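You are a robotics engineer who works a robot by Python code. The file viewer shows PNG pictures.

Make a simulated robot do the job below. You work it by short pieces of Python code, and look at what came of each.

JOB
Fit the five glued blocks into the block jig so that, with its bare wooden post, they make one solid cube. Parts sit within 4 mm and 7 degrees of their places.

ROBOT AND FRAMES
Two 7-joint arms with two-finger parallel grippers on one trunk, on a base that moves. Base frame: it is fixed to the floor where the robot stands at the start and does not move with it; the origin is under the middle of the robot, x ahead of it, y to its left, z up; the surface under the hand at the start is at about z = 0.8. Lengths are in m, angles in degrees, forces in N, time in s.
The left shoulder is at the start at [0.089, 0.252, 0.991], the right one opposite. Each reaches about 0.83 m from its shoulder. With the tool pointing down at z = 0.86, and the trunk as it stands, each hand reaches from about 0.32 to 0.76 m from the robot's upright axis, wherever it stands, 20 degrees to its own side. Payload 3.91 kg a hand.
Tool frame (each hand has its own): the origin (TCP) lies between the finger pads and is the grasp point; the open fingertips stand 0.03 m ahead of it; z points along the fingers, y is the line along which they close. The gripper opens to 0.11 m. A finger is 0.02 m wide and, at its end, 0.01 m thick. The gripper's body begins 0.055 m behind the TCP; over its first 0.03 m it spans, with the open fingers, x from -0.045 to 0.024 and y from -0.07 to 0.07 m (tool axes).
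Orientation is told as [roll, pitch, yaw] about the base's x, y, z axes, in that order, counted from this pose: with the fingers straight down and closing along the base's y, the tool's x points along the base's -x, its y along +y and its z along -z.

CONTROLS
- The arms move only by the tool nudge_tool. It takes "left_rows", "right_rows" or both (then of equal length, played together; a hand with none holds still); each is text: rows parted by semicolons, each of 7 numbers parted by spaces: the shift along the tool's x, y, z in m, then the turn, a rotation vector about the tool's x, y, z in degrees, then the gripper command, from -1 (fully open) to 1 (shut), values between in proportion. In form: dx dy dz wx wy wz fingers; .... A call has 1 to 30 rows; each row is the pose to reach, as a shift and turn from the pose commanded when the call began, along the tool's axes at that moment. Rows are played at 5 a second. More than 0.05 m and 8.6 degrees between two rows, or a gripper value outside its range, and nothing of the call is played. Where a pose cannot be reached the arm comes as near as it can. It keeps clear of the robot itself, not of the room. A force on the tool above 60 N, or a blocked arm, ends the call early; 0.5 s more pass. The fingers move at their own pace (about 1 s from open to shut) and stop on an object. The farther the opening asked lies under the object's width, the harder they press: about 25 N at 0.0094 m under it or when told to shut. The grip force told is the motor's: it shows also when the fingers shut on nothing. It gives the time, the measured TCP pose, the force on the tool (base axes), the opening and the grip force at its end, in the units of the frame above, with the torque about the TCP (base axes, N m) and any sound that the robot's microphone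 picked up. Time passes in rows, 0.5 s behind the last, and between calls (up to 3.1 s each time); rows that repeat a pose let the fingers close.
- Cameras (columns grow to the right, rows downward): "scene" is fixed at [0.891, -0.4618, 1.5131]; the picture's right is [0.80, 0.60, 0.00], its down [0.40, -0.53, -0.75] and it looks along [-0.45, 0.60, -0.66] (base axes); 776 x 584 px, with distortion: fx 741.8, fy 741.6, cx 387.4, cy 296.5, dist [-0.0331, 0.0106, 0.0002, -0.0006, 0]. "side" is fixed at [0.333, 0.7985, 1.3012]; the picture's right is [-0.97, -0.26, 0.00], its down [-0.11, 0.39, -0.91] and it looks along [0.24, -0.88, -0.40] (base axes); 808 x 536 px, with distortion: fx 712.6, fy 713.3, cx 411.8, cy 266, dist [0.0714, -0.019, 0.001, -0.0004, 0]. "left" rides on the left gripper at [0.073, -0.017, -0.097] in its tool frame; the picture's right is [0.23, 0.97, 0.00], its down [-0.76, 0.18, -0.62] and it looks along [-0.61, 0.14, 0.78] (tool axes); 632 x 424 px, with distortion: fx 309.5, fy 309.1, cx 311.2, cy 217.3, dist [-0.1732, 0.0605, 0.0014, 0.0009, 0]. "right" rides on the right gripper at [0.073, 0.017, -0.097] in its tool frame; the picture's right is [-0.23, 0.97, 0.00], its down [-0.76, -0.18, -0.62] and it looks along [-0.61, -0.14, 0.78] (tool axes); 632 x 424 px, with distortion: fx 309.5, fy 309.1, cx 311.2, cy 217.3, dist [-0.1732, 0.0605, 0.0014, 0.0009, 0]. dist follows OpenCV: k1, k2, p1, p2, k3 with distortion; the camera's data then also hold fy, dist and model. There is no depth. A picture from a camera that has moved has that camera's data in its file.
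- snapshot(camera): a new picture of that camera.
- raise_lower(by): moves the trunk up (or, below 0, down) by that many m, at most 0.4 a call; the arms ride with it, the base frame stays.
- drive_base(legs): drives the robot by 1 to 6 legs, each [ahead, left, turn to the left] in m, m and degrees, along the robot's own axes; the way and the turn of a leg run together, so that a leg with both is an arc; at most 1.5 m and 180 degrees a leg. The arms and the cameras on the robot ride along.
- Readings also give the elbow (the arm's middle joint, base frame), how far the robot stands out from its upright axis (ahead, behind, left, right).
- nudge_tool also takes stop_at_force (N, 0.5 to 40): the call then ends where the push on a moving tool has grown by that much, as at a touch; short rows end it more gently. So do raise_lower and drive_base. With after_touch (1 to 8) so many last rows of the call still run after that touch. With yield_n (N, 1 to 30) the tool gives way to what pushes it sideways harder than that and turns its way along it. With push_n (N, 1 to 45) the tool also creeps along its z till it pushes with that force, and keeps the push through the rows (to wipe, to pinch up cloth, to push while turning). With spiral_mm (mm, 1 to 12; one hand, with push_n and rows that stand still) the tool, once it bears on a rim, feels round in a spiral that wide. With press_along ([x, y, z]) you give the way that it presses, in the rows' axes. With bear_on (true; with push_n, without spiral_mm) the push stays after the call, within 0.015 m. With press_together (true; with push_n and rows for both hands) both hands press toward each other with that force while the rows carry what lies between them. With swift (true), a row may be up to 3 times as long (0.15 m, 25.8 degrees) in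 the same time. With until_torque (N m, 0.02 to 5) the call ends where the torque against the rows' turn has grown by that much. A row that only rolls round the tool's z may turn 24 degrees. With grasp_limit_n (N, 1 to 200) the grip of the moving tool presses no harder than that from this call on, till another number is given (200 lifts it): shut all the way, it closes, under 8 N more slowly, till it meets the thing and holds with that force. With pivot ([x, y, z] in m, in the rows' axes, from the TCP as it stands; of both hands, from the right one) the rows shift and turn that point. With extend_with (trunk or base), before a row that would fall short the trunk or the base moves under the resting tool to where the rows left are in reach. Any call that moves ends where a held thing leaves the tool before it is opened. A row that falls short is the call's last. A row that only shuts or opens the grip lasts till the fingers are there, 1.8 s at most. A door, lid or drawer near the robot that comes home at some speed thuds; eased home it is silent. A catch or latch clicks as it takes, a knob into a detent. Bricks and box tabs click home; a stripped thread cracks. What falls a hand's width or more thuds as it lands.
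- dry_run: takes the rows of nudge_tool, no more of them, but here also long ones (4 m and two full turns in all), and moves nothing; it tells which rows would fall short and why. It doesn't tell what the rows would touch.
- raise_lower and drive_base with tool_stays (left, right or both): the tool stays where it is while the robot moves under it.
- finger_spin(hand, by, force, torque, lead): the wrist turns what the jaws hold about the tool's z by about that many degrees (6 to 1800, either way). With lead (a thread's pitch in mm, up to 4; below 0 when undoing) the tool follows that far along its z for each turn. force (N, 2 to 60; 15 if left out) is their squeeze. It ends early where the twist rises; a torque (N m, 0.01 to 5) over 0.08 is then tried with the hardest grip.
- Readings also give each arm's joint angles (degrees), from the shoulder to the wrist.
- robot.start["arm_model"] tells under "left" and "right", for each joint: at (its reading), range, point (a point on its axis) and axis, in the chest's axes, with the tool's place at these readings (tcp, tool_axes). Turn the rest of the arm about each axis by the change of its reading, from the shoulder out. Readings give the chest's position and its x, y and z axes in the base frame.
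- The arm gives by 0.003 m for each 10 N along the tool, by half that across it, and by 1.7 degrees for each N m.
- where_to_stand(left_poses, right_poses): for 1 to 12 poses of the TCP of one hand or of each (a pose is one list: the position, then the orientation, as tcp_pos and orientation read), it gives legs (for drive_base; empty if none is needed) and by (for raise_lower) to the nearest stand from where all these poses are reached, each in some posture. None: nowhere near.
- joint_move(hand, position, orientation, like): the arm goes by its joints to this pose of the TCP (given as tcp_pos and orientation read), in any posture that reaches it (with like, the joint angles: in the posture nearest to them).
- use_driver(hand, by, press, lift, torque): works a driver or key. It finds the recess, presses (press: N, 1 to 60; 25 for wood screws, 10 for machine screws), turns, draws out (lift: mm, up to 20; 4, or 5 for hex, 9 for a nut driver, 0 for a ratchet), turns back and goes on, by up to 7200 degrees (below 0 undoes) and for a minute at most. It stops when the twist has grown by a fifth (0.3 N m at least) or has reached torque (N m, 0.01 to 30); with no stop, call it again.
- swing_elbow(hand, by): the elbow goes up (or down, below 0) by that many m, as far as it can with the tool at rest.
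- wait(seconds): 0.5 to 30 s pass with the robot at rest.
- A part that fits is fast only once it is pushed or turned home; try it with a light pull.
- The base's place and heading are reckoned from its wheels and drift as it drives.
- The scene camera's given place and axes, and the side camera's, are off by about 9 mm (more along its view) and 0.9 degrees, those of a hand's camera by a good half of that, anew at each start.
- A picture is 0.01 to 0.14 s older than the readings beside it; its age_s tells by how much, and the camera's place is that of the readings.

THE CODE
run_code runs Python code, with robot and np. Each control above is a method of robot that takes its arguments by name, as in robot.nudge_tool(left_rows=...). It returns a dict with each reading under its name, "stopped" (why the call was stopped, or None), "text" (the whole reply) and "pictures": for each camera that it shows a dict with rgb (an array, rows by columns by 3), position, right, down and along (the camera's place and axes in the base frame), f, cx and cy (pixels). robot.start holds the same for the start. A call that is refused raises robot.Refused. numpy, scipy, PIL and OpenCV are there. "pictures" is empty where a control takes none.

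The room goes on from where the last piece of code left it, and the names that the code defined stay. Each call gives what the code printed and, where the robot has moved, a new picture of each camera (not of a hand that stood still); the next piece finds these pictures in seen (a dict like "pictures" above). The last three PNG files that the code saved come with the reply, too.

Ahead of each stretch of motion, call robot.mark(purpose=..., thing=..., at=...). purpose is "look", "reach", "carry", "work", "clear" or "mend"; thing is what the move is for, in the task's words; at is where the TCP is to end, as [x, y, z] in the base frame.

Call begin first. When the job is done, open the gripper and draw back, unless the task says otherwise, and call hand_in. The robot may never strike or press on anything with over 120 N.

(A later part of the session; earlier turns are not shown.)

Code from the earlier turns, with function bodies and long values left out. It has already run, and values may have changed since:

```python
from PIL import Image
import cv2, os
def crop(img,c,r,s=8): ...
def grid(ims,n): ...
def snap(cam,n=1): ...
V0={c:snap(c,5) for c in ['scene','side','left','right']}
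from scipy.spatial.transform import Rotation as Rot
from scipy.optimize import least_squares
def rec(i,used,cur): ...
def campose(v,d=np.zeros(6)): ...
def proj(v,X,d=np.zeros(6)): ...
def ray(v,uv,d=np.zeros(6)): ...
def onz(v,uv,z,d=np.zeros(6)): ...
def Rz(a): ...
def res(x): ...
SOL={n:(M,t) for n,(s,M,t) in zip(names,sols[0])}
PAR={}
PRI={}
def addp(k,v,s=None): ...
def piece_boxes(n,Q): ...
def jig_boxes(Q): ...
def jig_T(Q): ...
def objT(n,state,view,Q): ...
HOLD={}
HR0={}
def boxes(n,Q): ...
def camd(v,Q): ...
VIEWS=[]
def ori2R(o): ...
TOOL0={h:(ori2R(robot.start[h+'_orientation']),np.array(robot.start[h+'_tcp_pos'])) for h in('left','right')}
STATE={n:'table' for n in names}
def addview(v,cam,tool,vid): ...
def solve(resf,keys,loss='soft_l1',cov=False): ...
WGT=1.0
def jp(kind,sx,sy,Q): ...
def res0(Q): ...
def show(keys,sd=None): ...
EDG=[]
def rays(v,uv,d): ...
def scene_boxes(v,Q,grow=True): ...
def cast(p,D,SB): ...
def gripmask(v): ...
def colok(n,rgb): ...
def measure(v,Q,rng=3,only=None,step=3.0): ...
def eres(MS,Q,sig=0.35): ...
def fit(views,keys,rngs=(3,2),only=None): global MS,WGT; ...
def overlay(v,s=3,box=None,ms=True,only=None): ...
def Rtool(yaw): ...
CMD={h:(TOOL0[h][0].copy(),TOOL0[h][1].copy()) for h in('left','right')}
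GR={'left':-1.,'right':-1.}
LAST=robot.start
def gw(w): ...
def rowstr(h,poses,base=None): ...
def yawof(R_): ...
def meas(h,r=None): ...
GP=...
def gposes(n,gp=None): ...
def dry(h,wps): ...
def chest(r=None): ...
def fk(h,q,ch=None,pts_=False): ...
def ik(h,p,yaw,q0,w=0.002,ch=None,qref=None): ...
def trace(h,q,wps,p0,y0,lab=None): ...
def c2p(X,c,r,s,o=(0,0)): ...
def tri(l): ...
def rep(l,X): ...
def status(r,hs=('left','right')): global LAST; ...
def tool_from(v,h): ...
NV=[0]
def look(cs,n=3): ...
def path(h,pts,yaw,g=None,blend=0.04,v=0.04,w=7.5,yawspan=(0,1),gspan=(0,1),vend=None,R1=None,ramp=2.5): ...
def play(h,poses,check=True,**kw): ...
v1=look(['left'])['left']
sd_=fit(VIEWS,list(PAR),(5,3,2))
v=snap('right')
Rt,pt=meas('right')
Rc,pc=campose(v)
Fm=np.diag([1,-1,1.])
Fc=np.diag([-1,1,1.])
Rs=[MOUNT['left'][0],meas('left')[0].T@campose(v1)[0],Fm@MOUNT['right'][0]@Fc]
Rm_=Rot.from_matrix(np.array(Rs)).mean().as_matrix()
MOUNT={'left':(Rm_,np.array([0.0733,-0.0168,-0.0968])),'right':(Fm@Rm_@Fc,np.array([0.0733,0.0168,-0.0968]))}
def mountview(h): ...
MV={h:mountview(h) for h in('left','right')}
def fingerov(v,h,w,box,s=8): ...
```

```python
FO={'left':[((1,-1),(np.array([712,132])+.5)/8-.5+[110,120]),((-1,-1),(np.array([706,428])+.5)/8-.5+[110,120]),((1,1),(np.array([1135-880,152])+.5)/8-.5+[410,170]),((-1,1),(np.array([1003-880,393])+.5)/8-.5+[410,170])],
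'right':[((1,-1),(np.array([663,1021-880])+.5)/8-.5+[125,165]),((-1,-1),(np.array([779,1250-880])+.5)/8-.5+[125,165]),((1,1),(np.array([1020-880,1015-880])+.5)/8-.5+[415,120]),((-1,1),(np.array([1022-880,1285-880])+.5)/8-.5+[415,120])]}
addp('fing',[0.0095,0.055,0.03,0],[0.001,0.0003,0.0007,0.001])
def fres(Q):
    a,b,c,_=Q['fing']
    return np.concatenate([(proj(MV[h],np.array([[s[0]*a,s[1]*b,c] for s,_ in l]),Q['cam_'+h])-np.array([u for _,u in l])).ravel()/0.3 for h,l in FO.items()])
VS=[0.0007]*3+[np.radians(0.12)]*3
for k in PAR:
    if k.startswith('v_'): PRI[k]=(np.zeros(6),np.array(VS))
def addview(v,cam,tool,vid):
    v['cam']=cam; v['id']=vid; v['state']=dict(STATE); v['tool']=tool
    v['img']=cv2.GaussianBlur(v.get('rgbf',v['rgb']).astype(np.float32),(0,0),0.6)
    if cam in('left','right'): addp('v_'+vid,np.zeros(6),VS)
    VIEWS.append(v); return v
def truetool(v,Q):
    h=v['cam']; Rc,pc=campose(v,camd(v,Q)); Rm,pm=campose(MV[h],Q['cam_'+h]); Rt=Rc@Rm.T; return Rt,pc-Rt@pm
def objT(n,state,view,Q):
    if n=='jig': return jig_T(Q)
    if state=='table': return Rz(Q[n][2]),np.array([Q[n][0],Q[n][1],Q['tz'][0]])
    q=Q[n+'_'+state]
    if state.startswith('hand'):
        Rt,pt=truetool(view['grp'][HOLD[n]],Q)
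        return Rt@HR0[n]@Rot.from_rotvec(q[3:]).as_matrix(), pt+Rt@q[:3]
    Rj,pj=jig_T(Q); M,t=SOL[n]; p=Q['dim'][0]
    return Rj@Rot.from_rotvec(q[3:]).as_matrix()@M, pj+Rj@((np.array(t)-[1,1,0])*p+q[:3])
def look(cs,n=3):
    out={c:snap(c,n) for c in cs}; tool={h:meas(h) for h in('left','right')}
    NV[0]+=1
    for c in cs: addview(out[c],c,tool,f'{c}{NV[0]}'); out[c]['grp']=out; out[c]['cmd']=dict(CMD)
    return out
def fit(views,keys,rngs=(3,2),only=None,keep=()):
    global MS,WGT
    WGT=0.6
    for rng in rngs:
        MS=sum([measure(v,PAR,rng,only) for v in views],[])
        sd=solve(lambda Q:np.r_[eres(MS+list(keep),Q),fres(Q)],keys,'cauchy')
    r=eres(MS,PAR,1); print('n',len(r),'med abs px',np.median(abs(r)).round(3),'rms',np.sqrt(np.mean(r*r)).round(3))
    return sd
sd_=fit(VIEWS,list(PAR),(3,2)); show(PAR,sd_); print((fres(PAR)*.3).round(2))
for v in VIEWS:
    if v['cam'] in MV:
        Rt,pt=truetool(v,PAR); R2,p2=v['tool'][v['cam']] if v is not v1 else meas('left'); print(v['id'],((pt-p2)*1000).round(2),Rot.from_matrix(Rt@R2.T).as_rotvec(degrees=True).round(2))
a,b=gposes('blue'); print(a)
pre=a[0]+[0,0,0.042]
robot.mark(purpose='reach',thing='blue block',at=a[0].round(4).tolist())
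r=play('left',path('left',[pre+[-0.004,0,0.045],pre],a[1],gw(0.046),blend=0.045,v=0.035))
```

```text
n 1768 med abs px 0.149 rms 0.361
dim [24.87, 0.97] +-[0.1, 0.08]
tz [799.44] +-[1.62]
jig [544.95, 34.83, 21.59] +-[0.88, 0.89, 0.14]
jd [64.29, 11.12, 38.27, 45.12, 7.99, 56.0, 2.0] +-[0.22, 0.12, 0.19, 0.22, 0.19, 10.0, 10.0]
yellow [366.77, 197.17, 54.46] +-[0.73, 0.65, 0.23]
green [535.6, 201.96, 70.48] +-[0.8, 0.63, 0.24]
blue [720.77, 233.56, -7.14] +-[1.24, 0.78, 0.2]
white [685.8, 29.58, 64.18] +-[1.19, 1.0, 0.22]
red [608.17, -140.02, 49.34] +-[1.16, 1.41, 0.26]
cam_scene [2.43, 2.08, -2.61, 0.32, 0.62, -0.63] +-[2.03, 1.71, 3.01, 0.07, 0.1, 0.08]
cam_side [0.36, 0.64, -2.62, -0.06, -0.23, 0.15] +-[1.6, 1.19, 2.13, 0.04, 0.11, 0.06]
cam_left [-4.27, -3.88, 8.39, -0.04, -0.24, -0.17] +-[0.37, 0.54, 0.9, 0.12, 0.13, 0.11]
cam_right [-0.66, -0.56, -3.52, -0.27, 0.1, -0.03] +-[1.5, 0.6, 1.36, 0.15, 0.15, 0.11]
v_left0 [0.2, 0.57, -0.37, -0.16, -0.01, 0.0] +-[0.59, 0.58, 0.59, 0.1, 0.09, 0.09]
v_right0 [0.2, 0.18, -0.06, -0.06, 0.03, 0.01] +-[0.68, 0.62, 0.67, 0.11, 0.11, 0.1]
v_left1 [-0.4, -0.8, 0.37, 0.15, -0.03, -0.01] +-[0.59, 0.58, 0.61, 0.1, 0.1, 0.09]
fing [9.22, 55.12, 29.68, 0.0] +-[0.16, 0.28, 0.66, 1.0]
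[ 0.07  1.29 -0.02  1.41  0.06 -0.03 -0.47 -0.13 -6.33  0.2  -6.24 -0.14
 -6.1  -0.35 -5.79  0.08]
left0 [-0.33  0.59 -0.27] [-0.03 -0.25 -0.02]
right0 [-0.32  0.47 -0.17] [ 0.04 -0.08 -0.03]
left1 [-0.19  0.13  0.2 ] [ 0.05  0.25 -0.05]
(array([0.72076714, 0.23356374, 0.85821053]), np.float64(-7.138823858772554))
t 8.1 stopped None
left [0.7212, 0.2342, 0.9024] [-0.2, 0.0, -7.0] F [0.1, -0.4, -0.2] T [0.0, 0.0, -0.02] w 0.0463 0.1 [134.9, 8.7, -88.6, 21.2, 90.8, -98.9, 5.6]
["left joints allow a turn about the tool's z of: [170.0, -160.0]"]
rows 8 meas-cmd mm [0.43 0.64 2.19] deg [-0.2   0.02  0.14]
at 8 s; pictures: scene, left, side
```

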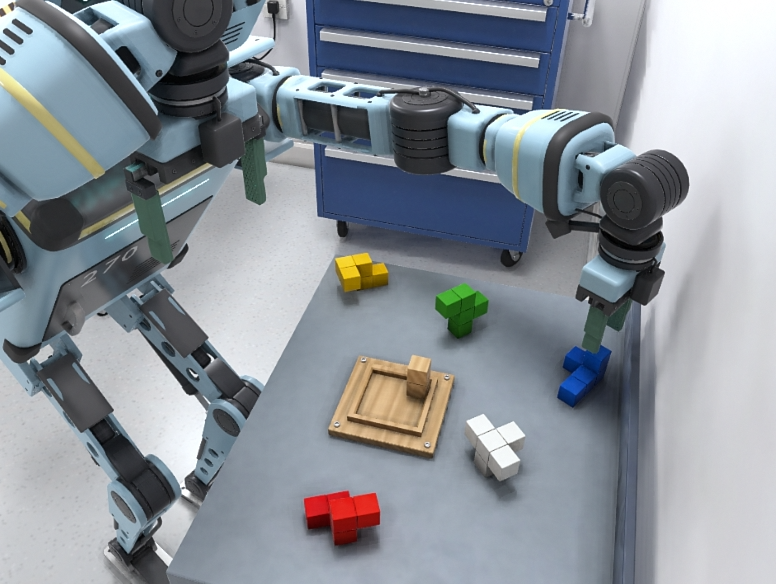

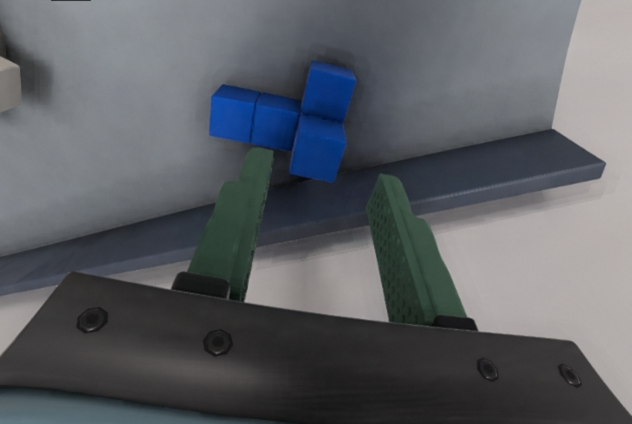

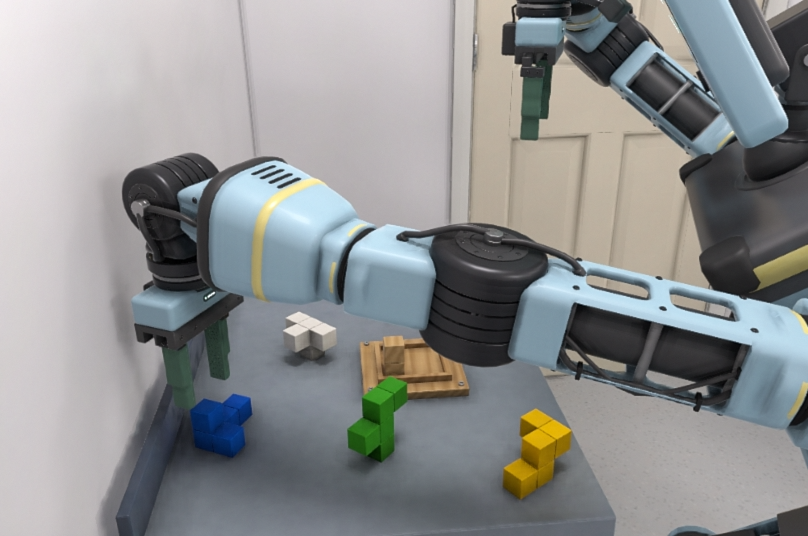

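```python
def solve(resf,keys,loss='cauchy',hard=None):
    sz=[len(PAR[k]) for k in keys]; off=np.cumsum([0]+sz)
    def unp(x):
        Q=dict(PAR)
        for i,k in enumerate(keys): Q[k]=x[off[i]:off[i+1]]
        return Q
    def f(x):
        Q=unp(x); r=resf(Q)
        r=np.sign(r)*np.sqrt(np.log1p(r*r)) if loss=='cauchy' else np.sign(r)*np.sqrt(2*(np.sqrt(1+r*r)-1))
        return np.concatenate([r*WGT]+([hard(Q)] if hard else [])+[(Q[k]-PRI[k][0])/PRI[k][1] for k in keys if PRI[k] is not None])
    r=least_squares(f,np.concatenate([PAR[k] for k in keys]),x_scale=0.01,max_nfev=15,method='trf',ftol=1e-5)
    PAR.update({k:v.copy() for k,v in unp(r.x).items()})
    sd=np.sqrt(np.diag(np.linalg.pinv(r.jac.T@r.jac)))
    return {k:sd[off[i]:off[i+1]] for i,k in enumerate(keys)}
v1['tool']=dict(v1['tool']); v1['tool']['left']=(ori2R([0.1,0.1,-7.0]),np.array([0.6205,0.245,1.0197]))
def hardres(Q,views):
    out=[fres(Q)*0.3/0.5]
    for v in views:
        if v['cam'] in MV:
            Rt,pt=truetool(v,Q); R2,p2=v['tool'][v['cam']]
            out+=[(pt-p2)/0.0006,Rot.from_matrix(Rt@R2.T).as_rotvec()/np.radians(0.15)]
    return np.concatenate(out)
def fit(views,keys,rngs=(3,2),only=None,loss='cauchy'):
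    global MS,WGT
    WGT=0.6
    for rng in rngs:
        MS=sum([measure(v,PAR,rng,only) for v in views],[])
        sd=solve(lambda Q:eres(MS,Q),keys,loss if rng<4 else 'l1',lambda Q:hardres(Q,views))
    r=eres(MS,PAR,1); print('n',len(r),'med abs px',np.median(abs(r)).round(3),'rms',np.sqrt(np.mean(r*r)).round(3))
    return sd
def toolrep(vs):
    for v in vs:
        if v['cam'] in MV:
            Rt,pt=truetool(v,PAR); R2,p2=v['tool'][v['cam']]; s=f"{v['id']} fit-read {((pt-p2)*1000).round(2)} {Rot.from_matrix(Rt@R2.T).as_rotvec(degrees=True).round(2)}"
            if 'cmd' in v: R3,p3=v['cmd'][v['cam']]; s+=f" fit-cmd {((pt-p3)*1000).round(2)} {Rot.from_matrix(Rt@R3.T).as_rotvec(degrees=True).round(2)}"
            print(s)
v2=look(['left'])['left']
fit([v2],['v_'+v2['id']],(6,))
sd_=fit(VIEWS,list(PAR),(4,3,2)); show(PAR,sd_); print((fres(PAR)*.3).round(2)); toolrep(VIEWS)
a,b=gposes('blue'); print(a, 'tool now',truetool(v2,PAR)[1].round(4))
Image.fromarray(np.hstack([overlay(v2,5,(190,40,440,240)),fingerov(v2,'left',.0463,(230,40,430,240),5)])).save('a.png')
```

```text
n 172 med abs px 0.158 rms 0.718
n 1950 med abs px 0.158 rms 0.362
dim [24.98, 0.92] +-[0.05, 0.07]
tz [799.12] +-[1.07]
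jig [546.24, 33.23, 21.64] +-[0.56, 0.37, 0.1]
jd [64.62, 11.14, 38.51, 45.18, 7.87, 56.0, 2.0] +-[0.1, 0.12, 0.15, 0.19, 0.19, 10.0, 10.0]
yellow [367.21, 196.25, 54.56] +-[0.51, 0.43, 0.22]
green [536.67, 201.12, 70.49] +-[0.52, 0.34, 0.23]
blue [722.68, 232.92, -7.18] +-[0.64, 0.37, 0.12]
white [687.75, 28.0, 64.22] +-[0.65, 0.41, 0.19]
red [609.87, -142.41, 49.38] +-[0.71, 0.55, 0.25]
cam_scene [2.68, 3.36, -8.12, 0.33, 0.59, -0.66] +-[1.49, 1.4, 1.36, 0.07, 0.08, 0.06]
cam_side [0.31, -0.19, -4.77, -0.04, -0.28, 0.15] +-[1.31, 1.05, 1.07, 0.04, 0.09, 0.05]
cam_left [-4.07, -3.87, 8.46, -0.14, -0.32, -0.32] +-[0.27, 0.48, 0.87, 0.09, 0.09, 0.07]
cam_right [-4.15, -0.81, -4.17, -0.4, 0.22, 0.06] +-[0.37, 0.54, 0.93, 0.12, 0.12, 0.09]
v_left0 [-0.24, 0.95, -0.87, -0.09, 0.01, 0.07] +-[0.4, 0.41, 0.38, 0.07, 0.07, 0.06]
v_right0 [0.36, 0.73, 0.08, -0.08, 0.07, -0.01] +-[0.44, 0.43, 0.42, 0.09, 0.09, 0.08]
v_left1 [-0.55, -0.68, 0.34, 0.04, -0.07, -0.01] +-[0.38, 0.39, 0.33, 0.07, 0.07, 0.06]
fing [9.23, 55.17, 29.72, -0.0] +-[0.11, 0.28, 0.66, 1.0]
v_left2 [-1.42, -1.01, -0.29, 0.03, -0.08, -0.06] +-[0.37, 0.37, 0.38, 0.08, 0.08, 0.07]
[ 0.1   0.38 -0.01  0.51  0.34 -0.31 -0.28 -0.42 -0.01  0.14 -0.28 -0.27
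  0.02 -0.13 -0.13  0.  ]
left0 fit-read [-0.35  0.17  0.27] [ 0.01 -0.17 -0.06]
right0 fit-read [0.27 0.58 0.09] [ 0.05 -0.1   0.  ]
left1 fit-read [ 0.08 -0.07  0.44] [ 0.03  0.14 -0.07]
left2 fit-read [ 0.05  0.84 -1.24] [ 0.02  0.07 -0.08] fit-cmd [0.48 1.48 0.95] [-0.18  0.09  0.06]
(array([0.7226849 , 0.23292369, 0.85814604]), np.float64(-7.176007080278566)) tool now [0.7212 0.235  0.9012]
at 8 s; pictures: none, as the robot has not moved
```

```python
def corrected(h,v,R_des,p_des):
    Rt,pt=truetool(v,PAR); Rc,pc=v['cmd'][h]
    return R_des@Rt.T@Rc, pc+(p_des-pt)
def grasp(n,v):
    h=GP[n][1]; a,b=gposes(n); R1,p1=corrected(h,v,Rtool(a[1]),a[0])
    R1=Rtool(yawof(R1))
    ps=path(h,[[p1[0],p1[1],p1[2]+0.022],p1],None,R1=R1,v=0.014,blend=0.012,yawspan=(0,.5))
    ps+=[(R1,p1,GR[h]),(R1,p1,1.0)]
    robot.mark(purpose='reach',thing=n+' block',at=p1.round(4).tolist())
    return play(h,ps)
r=grasp('blue',v2)
```

```text
t 10.4 stopped None
left [0.7209, 0.2313, 0.858] [-0.2, 0.0, -7.0] F [-0.2, 0.3, 0.1] T [0.01, -0.03, -0.02] w 0.0242 25.0 [130.7, 11.9, -87.8, 28.4, 89.5, -95.3, 9.6]
["left joints allow a turn about the tool's z of: [180.0, -160.0]"]
rows 8 meas-cmd mm [-1.31 -0.14  0.8 ] deg [-0.2   0.02  0.23]
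at 10 s; pictures: scene, left, side
```

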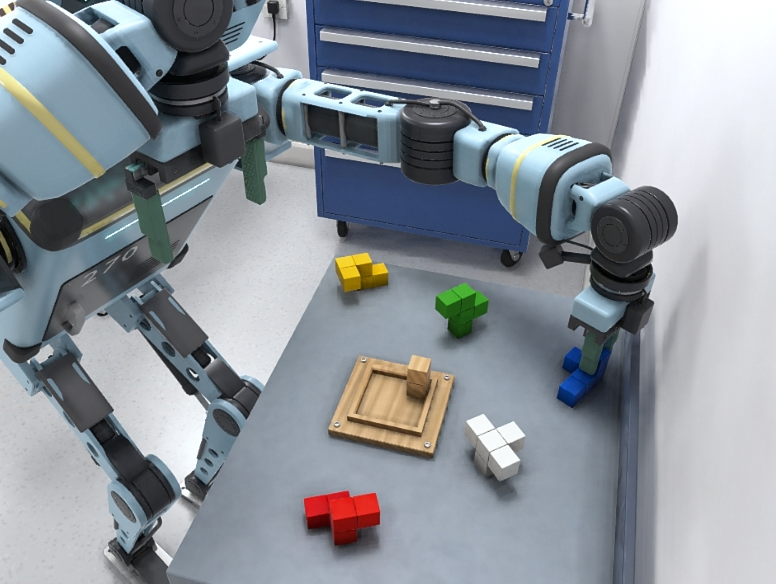

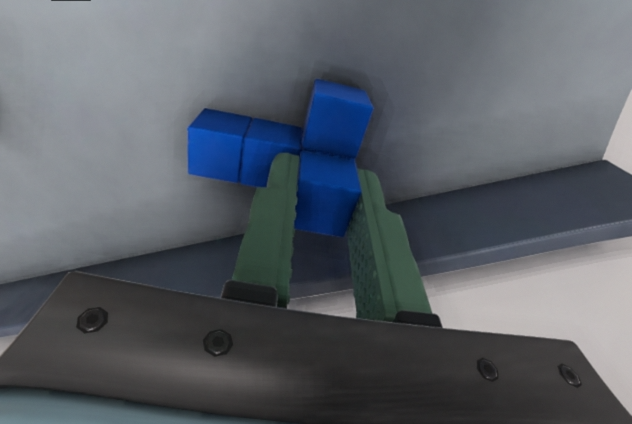

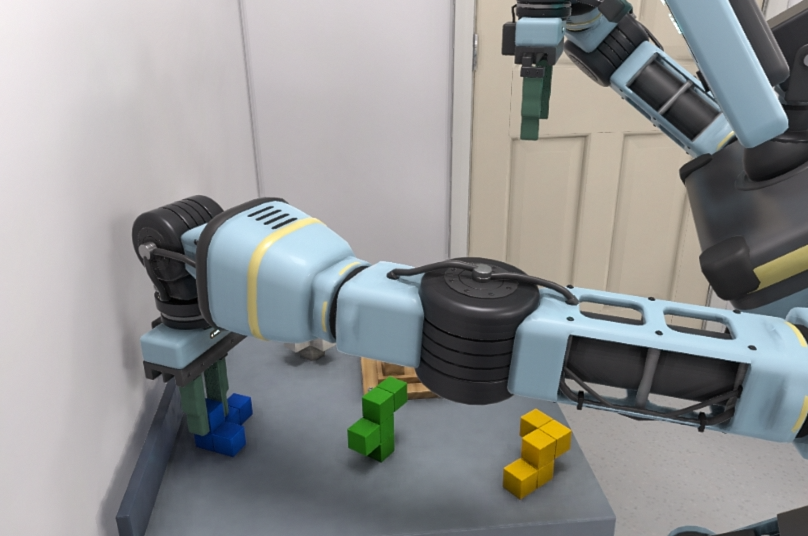

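```python
def take(n):
    h=GP[n][1]; HOLD[n]=h; Ro,po=objT(n,'table',None,PAR); Rt,pt=meas(h)
    HR0[n]=np.round(Rt.T@Ro); STATE[n]='hand'
    addp(n+'_hand',np.r_[Rt.T@(po-pt),0,0,0],[0.003]*3+[np.radians(2)]*3)
    v=look([h])[h]
    sd=fit([v],[n+'_hand','v_'+v['id']],(6,3,2)); show([n+'_hand'],sd); toolrep([v])
    Rh,ph=objT(n,'hand',v,PAR); print('moved by grasp',((ph-po)*1000).round(2),Rot.from_matrix(Rh@Ro.T).as_rotvec(degrees=True).round(2))
    return v
OFF={'blue':(.6,-.6,0),'red':(-.2,-.3,0),'yellow':(.5,-1,-.9),'green':(-.6,-.45,0),'white':(-.3,.8,-.9)}
def place_pose(n,extra=(0,0,0),st=None):
    Rj,pj=jig_T(PAR); M,t=SOL[n]; p=PAR['dim'][0]; q=PAR[n+'_'+(st or STATE[n])]
    Ro=Rj@M; po=pj+Rj@((np.array(t)-[1,1,0])*p+(np.array(OFF[n])+extra)/1000)
    Rt=Ro@(HR0[n]@Rot.from_rotvec(q[3:]).as_matrix()).T
    return Rt,po-Rt@q[:3]
v3=take('blue')
Image.fromarray(overlay(v3,5,(170,50,420,260))).save('a.png')
Rp,pp=place_pose('blue'); R1,p1=place_pose('blue',(0,-5,16)); print(pp,p1,yawof(Rp),Rp[:,2])
p0=CMD['left'][1]
ps=path('left',[[p0[0]-.004,p0[1]-.002,0.945],[p1[0],p1[1],0.945],p1],None,R1=R1,blend=(0.05,0.035),yawspan=(0.15,0.8),v=0.032)
for R_,p_,g in ps: print(p_.round(3),round(yawof(R_)))
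```

```text
n 163 med abs px 0.127 rms 0.541
blue_hand [-1.21, 0.68, 57.87, 0.88, -0.21, 0.32] +-[0.09, 0.09, 0.21, 0.22, 0.16, 0.11]
left3 fit-read [ 0.59  0.47 -0.39] [ 0.01 -0.02  0.07] fit-cmd [-0.71  0.33  0.41] [-0.19  0.    0.3 ]
moved by grasp [ 0.09 -0.81  0.62] [ 0.66 -0.32  0.56]
[0.57927556 0.01989097 0.86813228] [0.58111918 0.01524327 0.88413228] -68.68433786609626 [-0.01562256 -0.00217391 -0.9998756 ]
[0.722 0.231 0.863] -7
[0.721 0.231 0.881] -7
[0.719 0.229 0.91 ] -7
[0.711 0.217 0.935] -12
[0.696 0.194 0.945] -19
[0.682 0.173 0.945] -26
[0.669 0.153 0.945] -33
[0.657 0.134 0.945] -40
[0.644 0.114 0.945] -47
[0.631 0.093 0.945] -54
[0.616 0.07  0.945] -61
[0.6   0.045 0.945] -67
[0.585 0.022 0.935] -69
[0.581 0.015 0.908] -69
[0.581 0.015 0.89 ] -69
[0.581 0.015 0.884] -69
at 10 s; pictures: a.png
```

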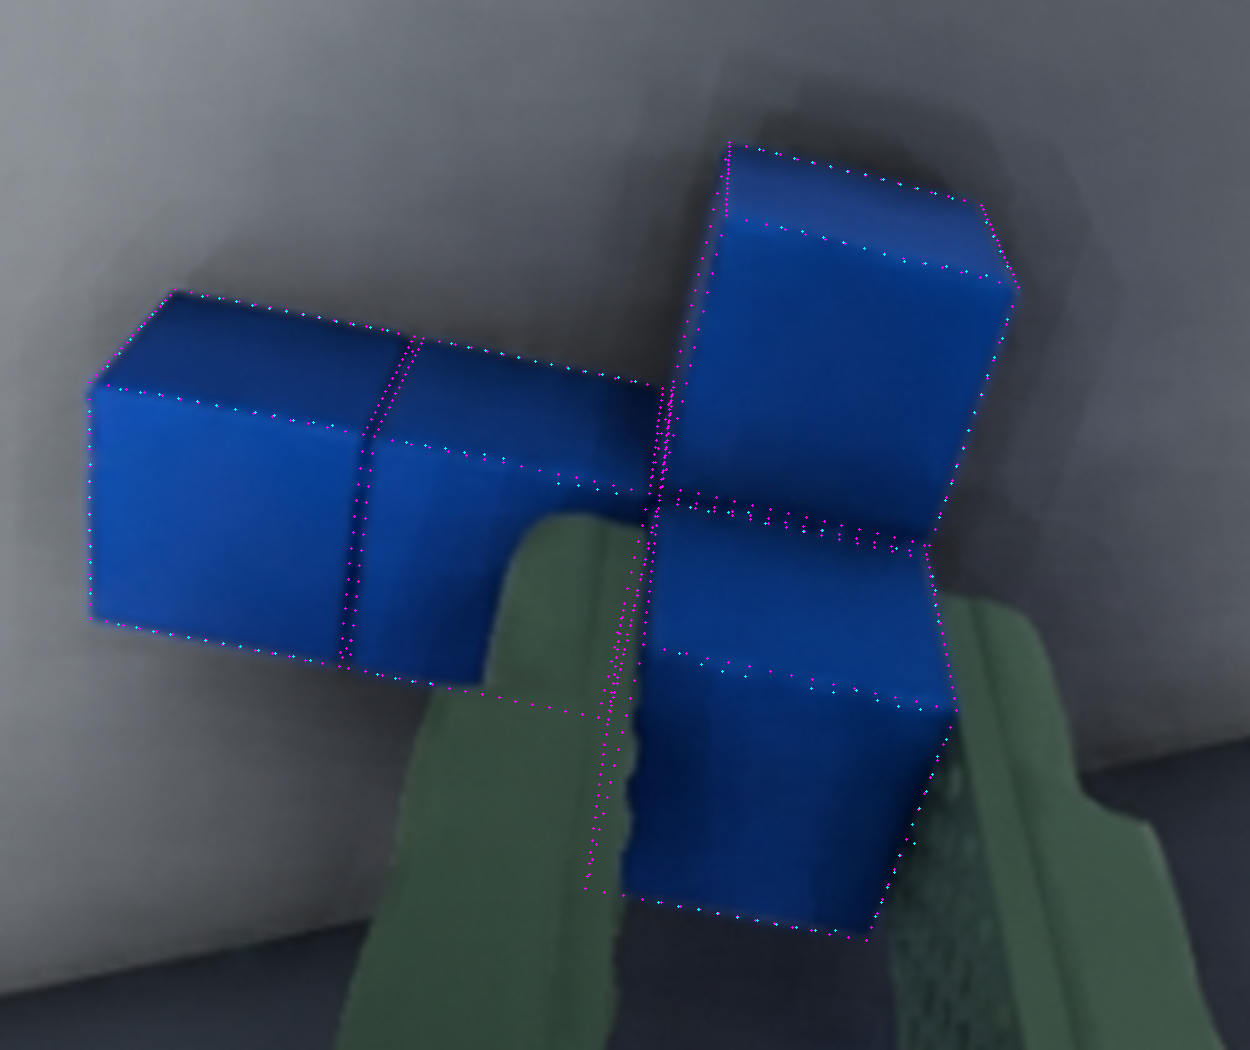

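```python
g=look(['scene','side']); g['left']=v3; v3['grp']=g
for c in('scene','side'): g[c]['skip']=[n for n in STATE if n!='blue']
sd=fit(list(g.values()),['blue_hand','v_'+v3['id']],(3,2)); show(['blue_hand'],sd); toolrep([v3])
PRI['blue_hand']=(PRI['blue_hand'][0],np.array([0.003]*3+[np.radians(.25)]*3))
sd=fit(list(g.values()),['blue_hand','v_'+v3['id']],(3,2)); show(['blue_hand'],sd); toolrep([v3])
Image.fromarray(np.hstack([overlay(g['scene'],10,(545,325,635,415),only=['blue']),overlay(g['side'],10,(175,380,265,470),only=['blue'])])).save('a.png')
Image.fromarray(cv2.resize((255*(v3['rgb'][60:250,170:400]/255.)**.6).astype(np.uint8),None,fx=6,fy=6,interpolation=cv2.INTER_CUBIC)).save('b.png')
```

```text
n 256 med abs px 0.156 rms 0.504
blue_hand [-1.25, 0.64, 57.96, 0.77, -0.18, 0.24] +-[0.09, 0.08, 0.19, 0.19, 0.16, 0.1]
left3 fit-read [ 0.39  0.52 -0.44] [ 0.02 -0.01  0.03] fit-cmd [-0.92  0.38  0.36] [-0.18  0.02  0.26]
n 268 med abs px 0.192 rms 0.511
blue_hand [-1.33, 0.48, 58.27, 0.4, -0.03, 0.12] +-[0.08, 0.07, 0.16, 0.15, 0.14, 0.09]
left3 fit-read [ 0.35  0.5  -0.34] [ 0.03 -0.01  0.03] fit-cmd [-0.95  0.36  0.46] [-0.17  0.02  0.27]
at 10 s; pictures: a.png, b.png
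```

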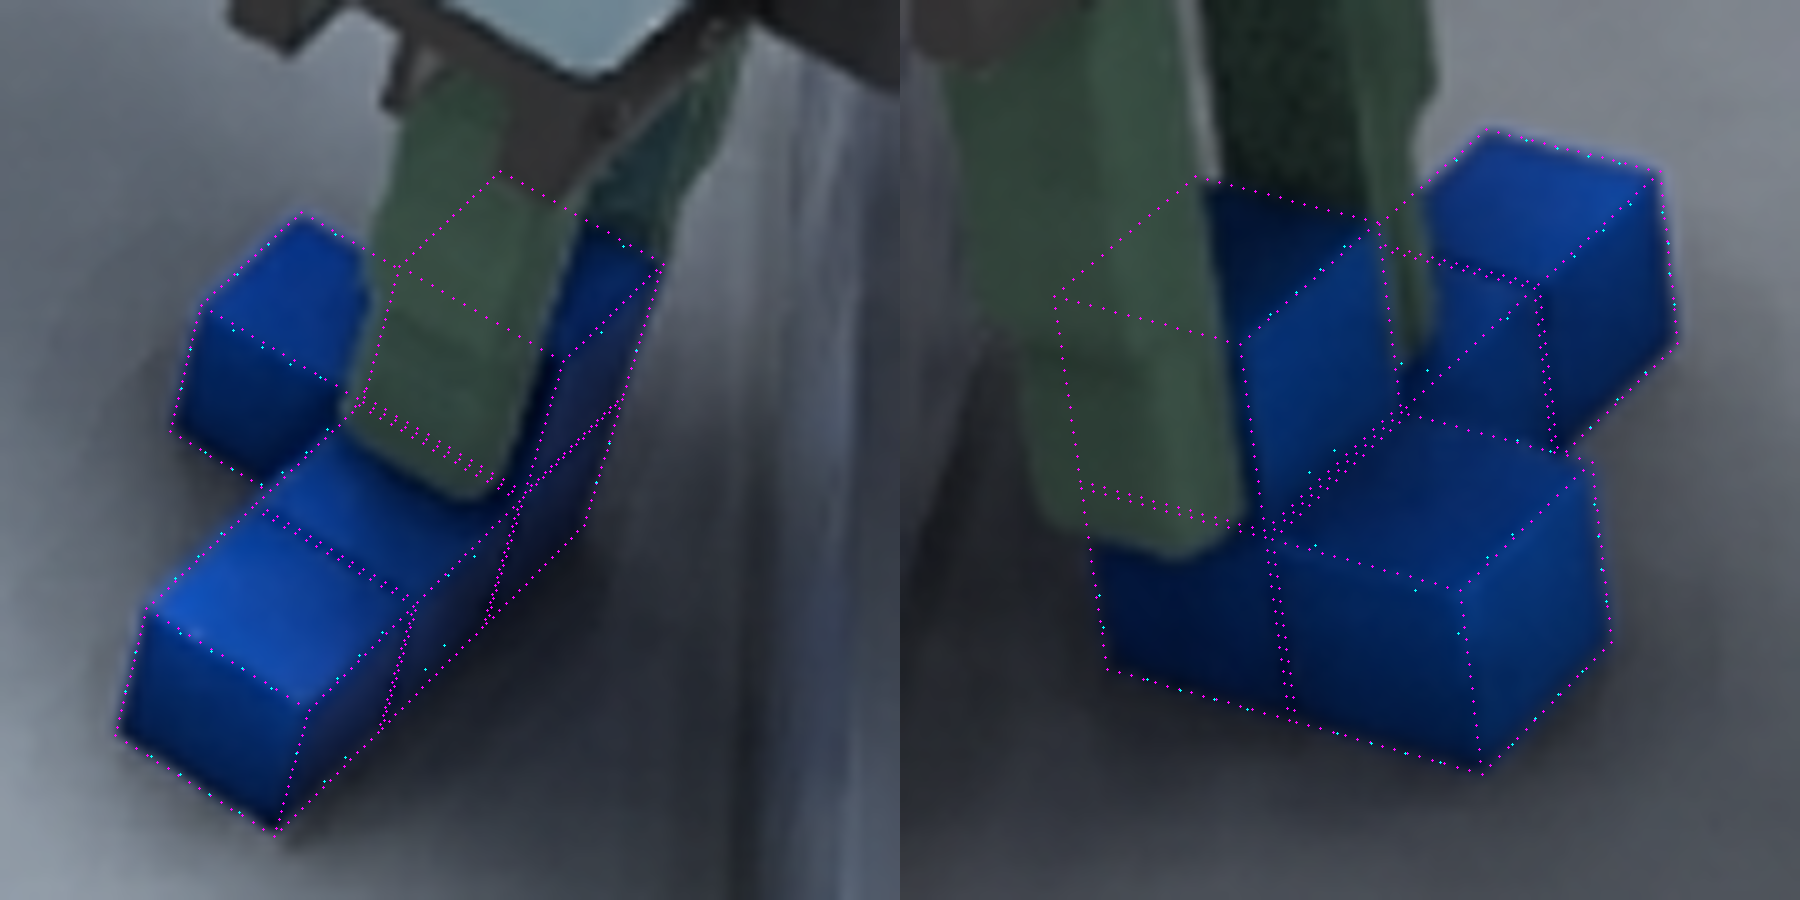

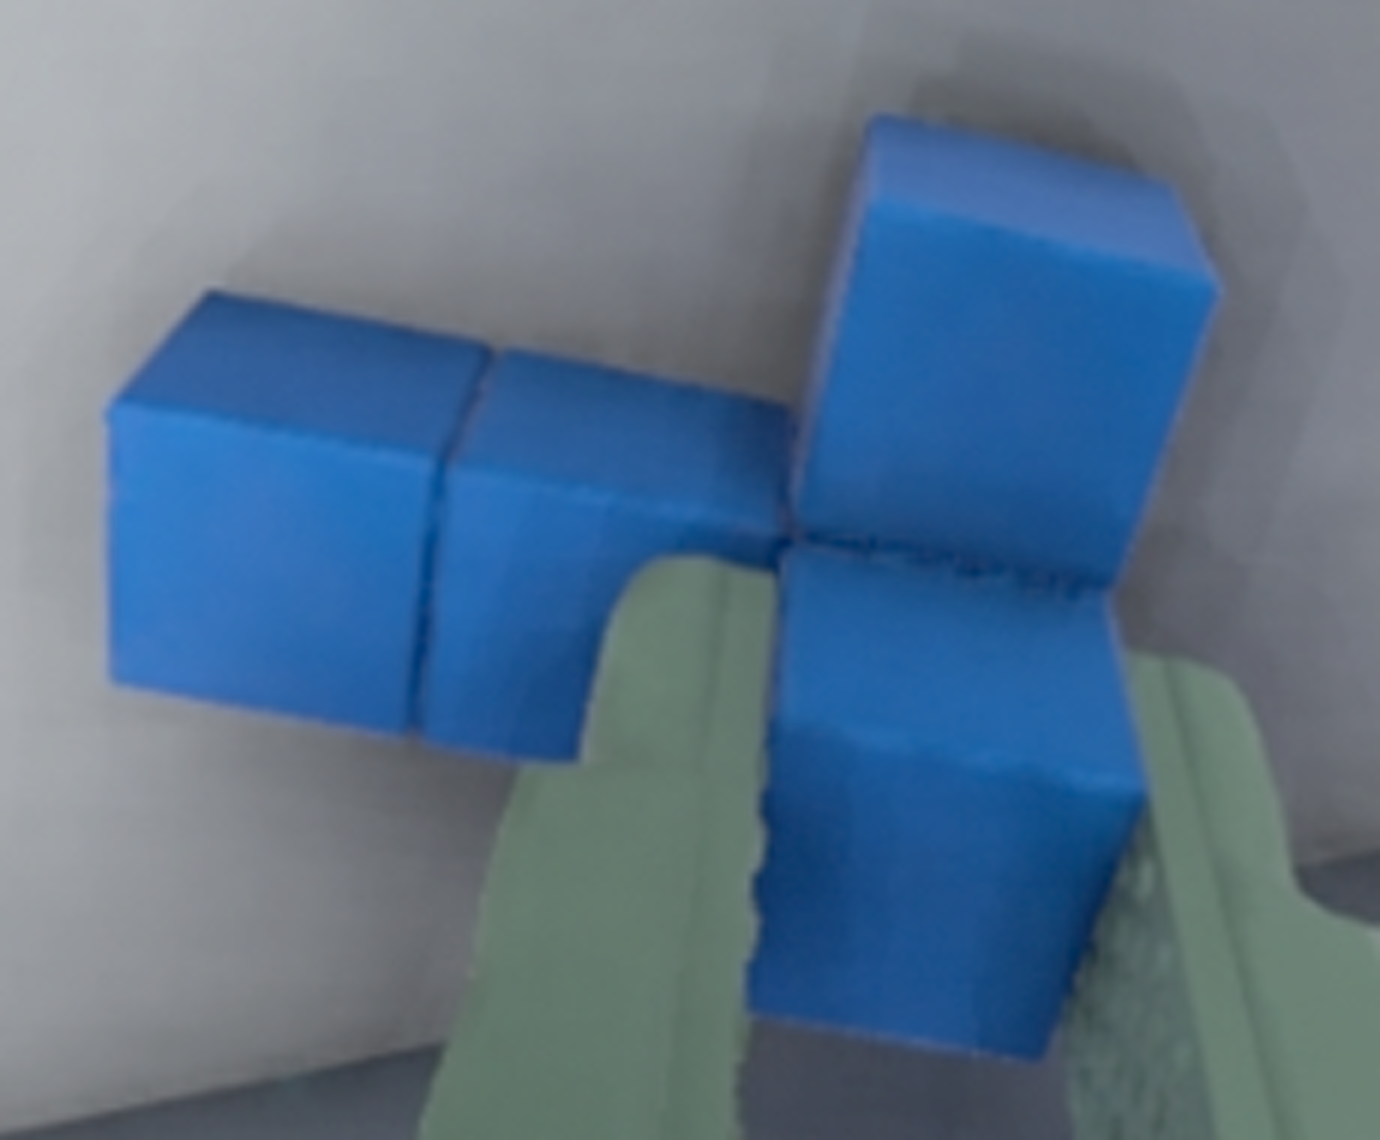

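```python
Rp,pp=place_pose('blue'); R1,p1=place_pose('blue',(0,-5,16)); R1=Rtool(yawof(R1))
p0=CMD['left'][1]
ps=path('left',[[p0[0]-.004,p0[1]-.002,0.942],[p1[0],p1[1],0.942],p1],None,R1=R1,blend=(0.05,0.03),yawspan=(0.15,0.8),v=0.030,ramp=3.5)
robot.mark(purpose='carry',thing='blue block',at=pp.round(4).tolist())
r=play('left',ps)
```

```text
t 12.4 stopped stopped in row 8 (left hand): the held thing left the tool; the commanded pose is now the measured one
left [0.6856, 0.1764, 0.9444] [0.1, -0.3, -24.0] F [0.1, -0.3, -0.1] T [0.03, 0.02, 0.01] w 0.0002 19.6 [137.1, 13.8, -86.9, 43.6, 93.3, -101.8, 6.3]
["left joints allow a turn about the tool's z of: [170.0, -160.0]", 'stopped in row 8 (left hand): the held thing left the tool; the commanded pose is now the measured one']
rows 17 meas-cmd mm [104.86 160.99  59.87] deg [-0.15 -0.29 44.48]
at 12 s; pictures: scene, left, side
```

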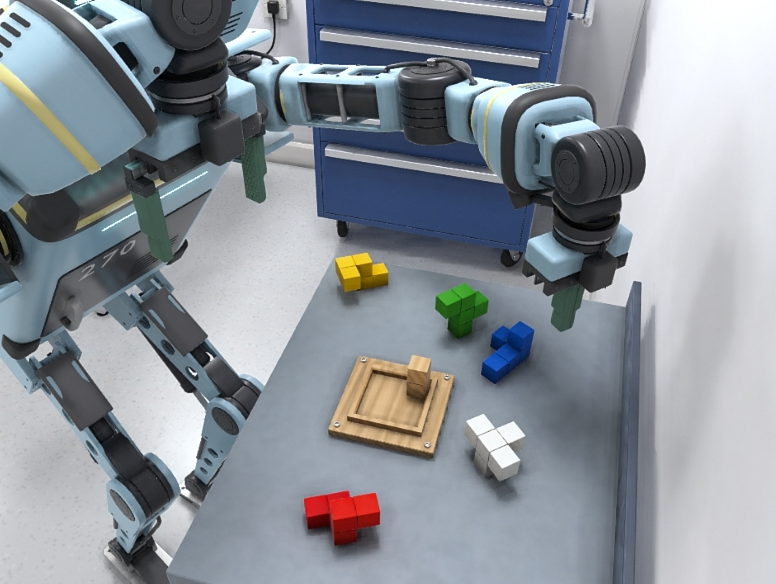

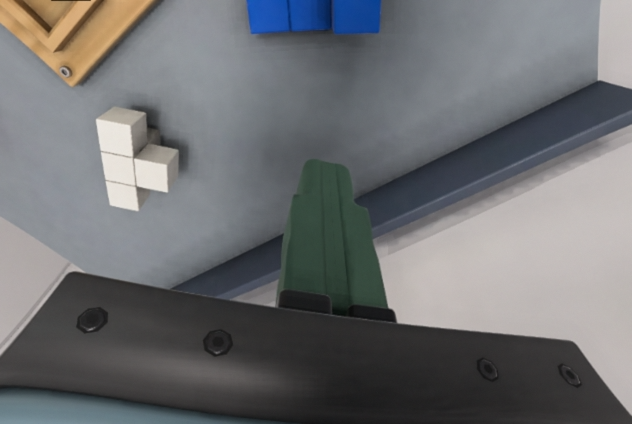

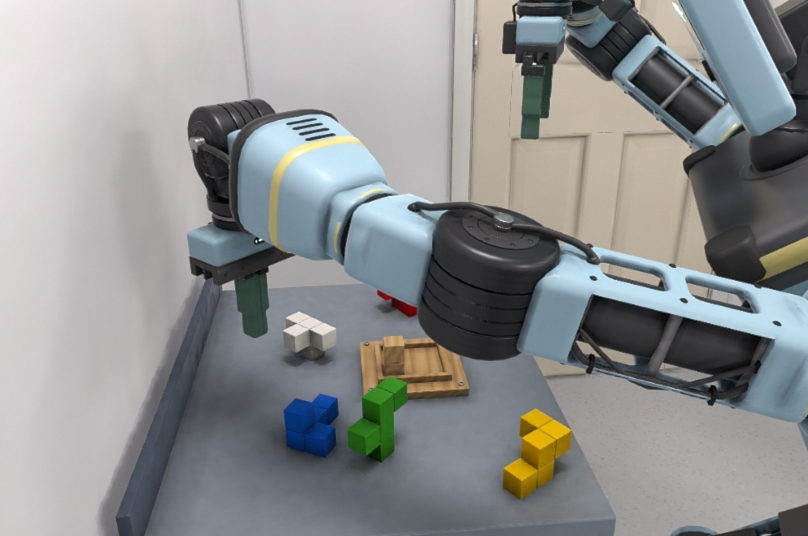

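```python
print(r['text'])
rdrop=r
CMD['left']=meas('left')
for k,p in r['pictures'].items(): print(k,p['age_s'])
ims=[]
for src in (r['pictures'],seen):
    ims+= [crop(src['scene']['rgb'],(525,340),75,5),crop(src['side']['rgb'],(300,400),75,5)]
Image.fromarray(grid(ims,2)).save('a.png')
Image.fromarray(np.hstack([r['pictures']['left']['rgb'],seen['left']['rgb']])).save('b.png')
```

```text
time: 12.4
left_tcp_pos: [0.6856, 0.1764, 0.9444]
left_orientation: [0.1, -0.3, -24.0]
left_force: [0.1, -0.3, -0.1]
left_ft_torque: [0.03, 0.02, 0.01]
left_grip_width: 0.0002
left_grip_force: 19.6
left_joint angles: [137.1, 13.8, -86.9, 43.6, 93.3, -101.8, 6.3]
left_elbow: [0.4097, 0.3015, 1.0686]
right_tcp_pos: [0.4202, -0.1015, 1.1298]
right_orientation: [0.1, 0.0, -0.1]
right_force: [-0.7, -0.4, -0.7]
right_ft_torque: [-0.01, 0.0, -0.01]
right_grip_width: 0.11
right_grip_force: 0.0
right_joint angles: [158.1, 24.9, -74.7, 93.4, -55.9, 114.1, -99.9]
right_elbow: [0.3461, -0.3646, 1.1775]
left joints allow a turn about the tool's z of: [170.0, -160.0]
trunk travel left (down, up): [-0.258, 0.257]
robot x, y, heading: [-0.0005, -0.0004, -0.0]
stands out: [0.736, 0.32, 0.37, 0.438]
chest position: [0.0716, 0.0002, 1.0128]
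chest axes: [[0.8125, 0.0, -0.583], [0.0, 1.0, 0.0], [0.583, 0.0, 0.8125]]
stopped in row 8 (left hand): the held thing left the tool; the commanded pose is now the measured one
Traceback (most recent call last):
  File "code21", line 8, in <module>
    ims+= [crop(src['scene']['rgb'],(525,340),75,5),crop(src['side']['rgb'],(300,400),75,5)]
                ~~~^^^^^^^^^
KeyError: 'scene'
at 12 s; pictures: none, as the robot has not moved
```

```python
STATE['blue']='table2'
def objT(n,state,view,Q):
    if n=='jig': return jig_T(Q)
    if state.startswith('table'):
        q=Q[n if state=='table' else n+'_'+state]; return Rz(q[2]),np.array([q[0],q[1],Q['tz'][0]])
    q=Q[n+'_'+state]
    if state.startswith('hand'):
        Rt,pt=truetool(view['grp'][HOLD[n+state]],Q)
        return Rt@HR0[n+state]@Rot.from_rotvec(q[3:]).as_matrix(), pt+Rt@q[:3]
    Rj,pj=jig_T(Q); M,t=SOL[n]; p=Q['dim'][0]
    return Rj@Rot.from_rotvec(q[3:]).as_matrix()@M, pj+Rj@((np.array(t)-[1,1,0])*p+q[:3])
HOLD['bluehand']=HOLD['blue'];HR0['bluehand']=HR0['blue']
addp('blue_table2',[0.62,0.21,0.])
g4=look(['scene','side','left'])
Image.fromarray(np.hstack([crop(g4['scene']['rgb'],(508,350),45,9),crop(g4['side']['rgb'],(312,425),45,9)])).save('a.png')
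```

```text
at 12 s; pictures: a.png
```

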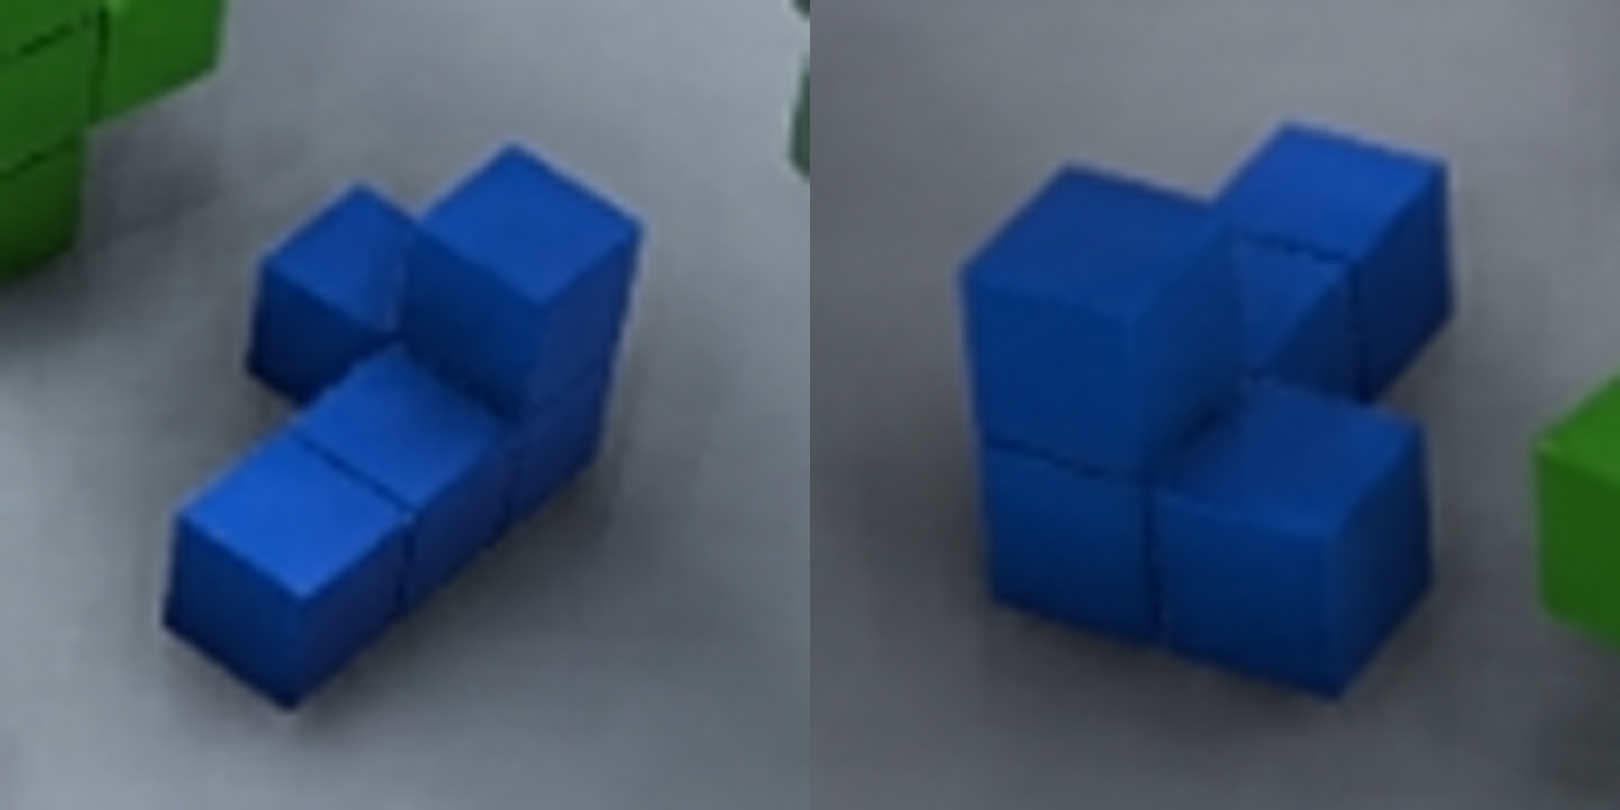

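```python
A=onz(g4['scene'],c2p((540,303),(508,350),45,9),0.848,camd(g4['scene'],PAR)); B=onz(g4['scene'],c2p((303,598),(508,350),45,9),0.823,camd(g4['scene'],PAR))
d=A-B; th=np.arctan2(d[1],d[0])-np.pi/2; o=A[:2]-Rz(th)[:2,:2]@[0.012,-0.012]; PAR['blue_table2']=np.r_[o,th]; show(['blue_table2'])
g4['side']['skip']=['red','jig']
sd=fit(list(g4.values()),['blue_table2','v_'+g4['left']['id']],(5,3,2)); show(['blue_table2'],sd); toolrep([g4['left']])
for m in MS: rr=eres([m],PAR,1); print(m[0]['id'],m[1],len(rr),np.median(abs(rr)).round(2))
Image.fromarray(overlay(g4['scene'],5,(290,240,630,560))).save('a.png')
Image.fromarray(overlay(g4['left'],3,(0,0,632,330))).save('b.png')
```

```text
blue_table2 [624.55, 207.5, -8.41] 
n 992 med abs px 0.155 rms 0.399
blue_table2 [625.08, 207.46, -8.29] +-[0.1, 0.12, 0.14]
left5 fit-read [-0.43  0.52  0.57] [ 0.12  0.21 -0.07] fit-cmd [-0.43  0.52  0.57] [ 0.12  0.21 -0.07]
scene5 yellow 37 0.11
scene5 green 50 0.14
scene5 blue 69 0.13
scene5 white 58 0.09
scene5 red 65 0.14
scene5 jig 169 0.18
side5 yellow 103 0.16
side5 green 85 0.17
side5 blue 70 0.15
side5 white 45 0.18
left5 blue 49 0.18
left5 white 129 0.2
left5 jig 63 0.19
at 12 s; pictures: a.png, b.png
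```

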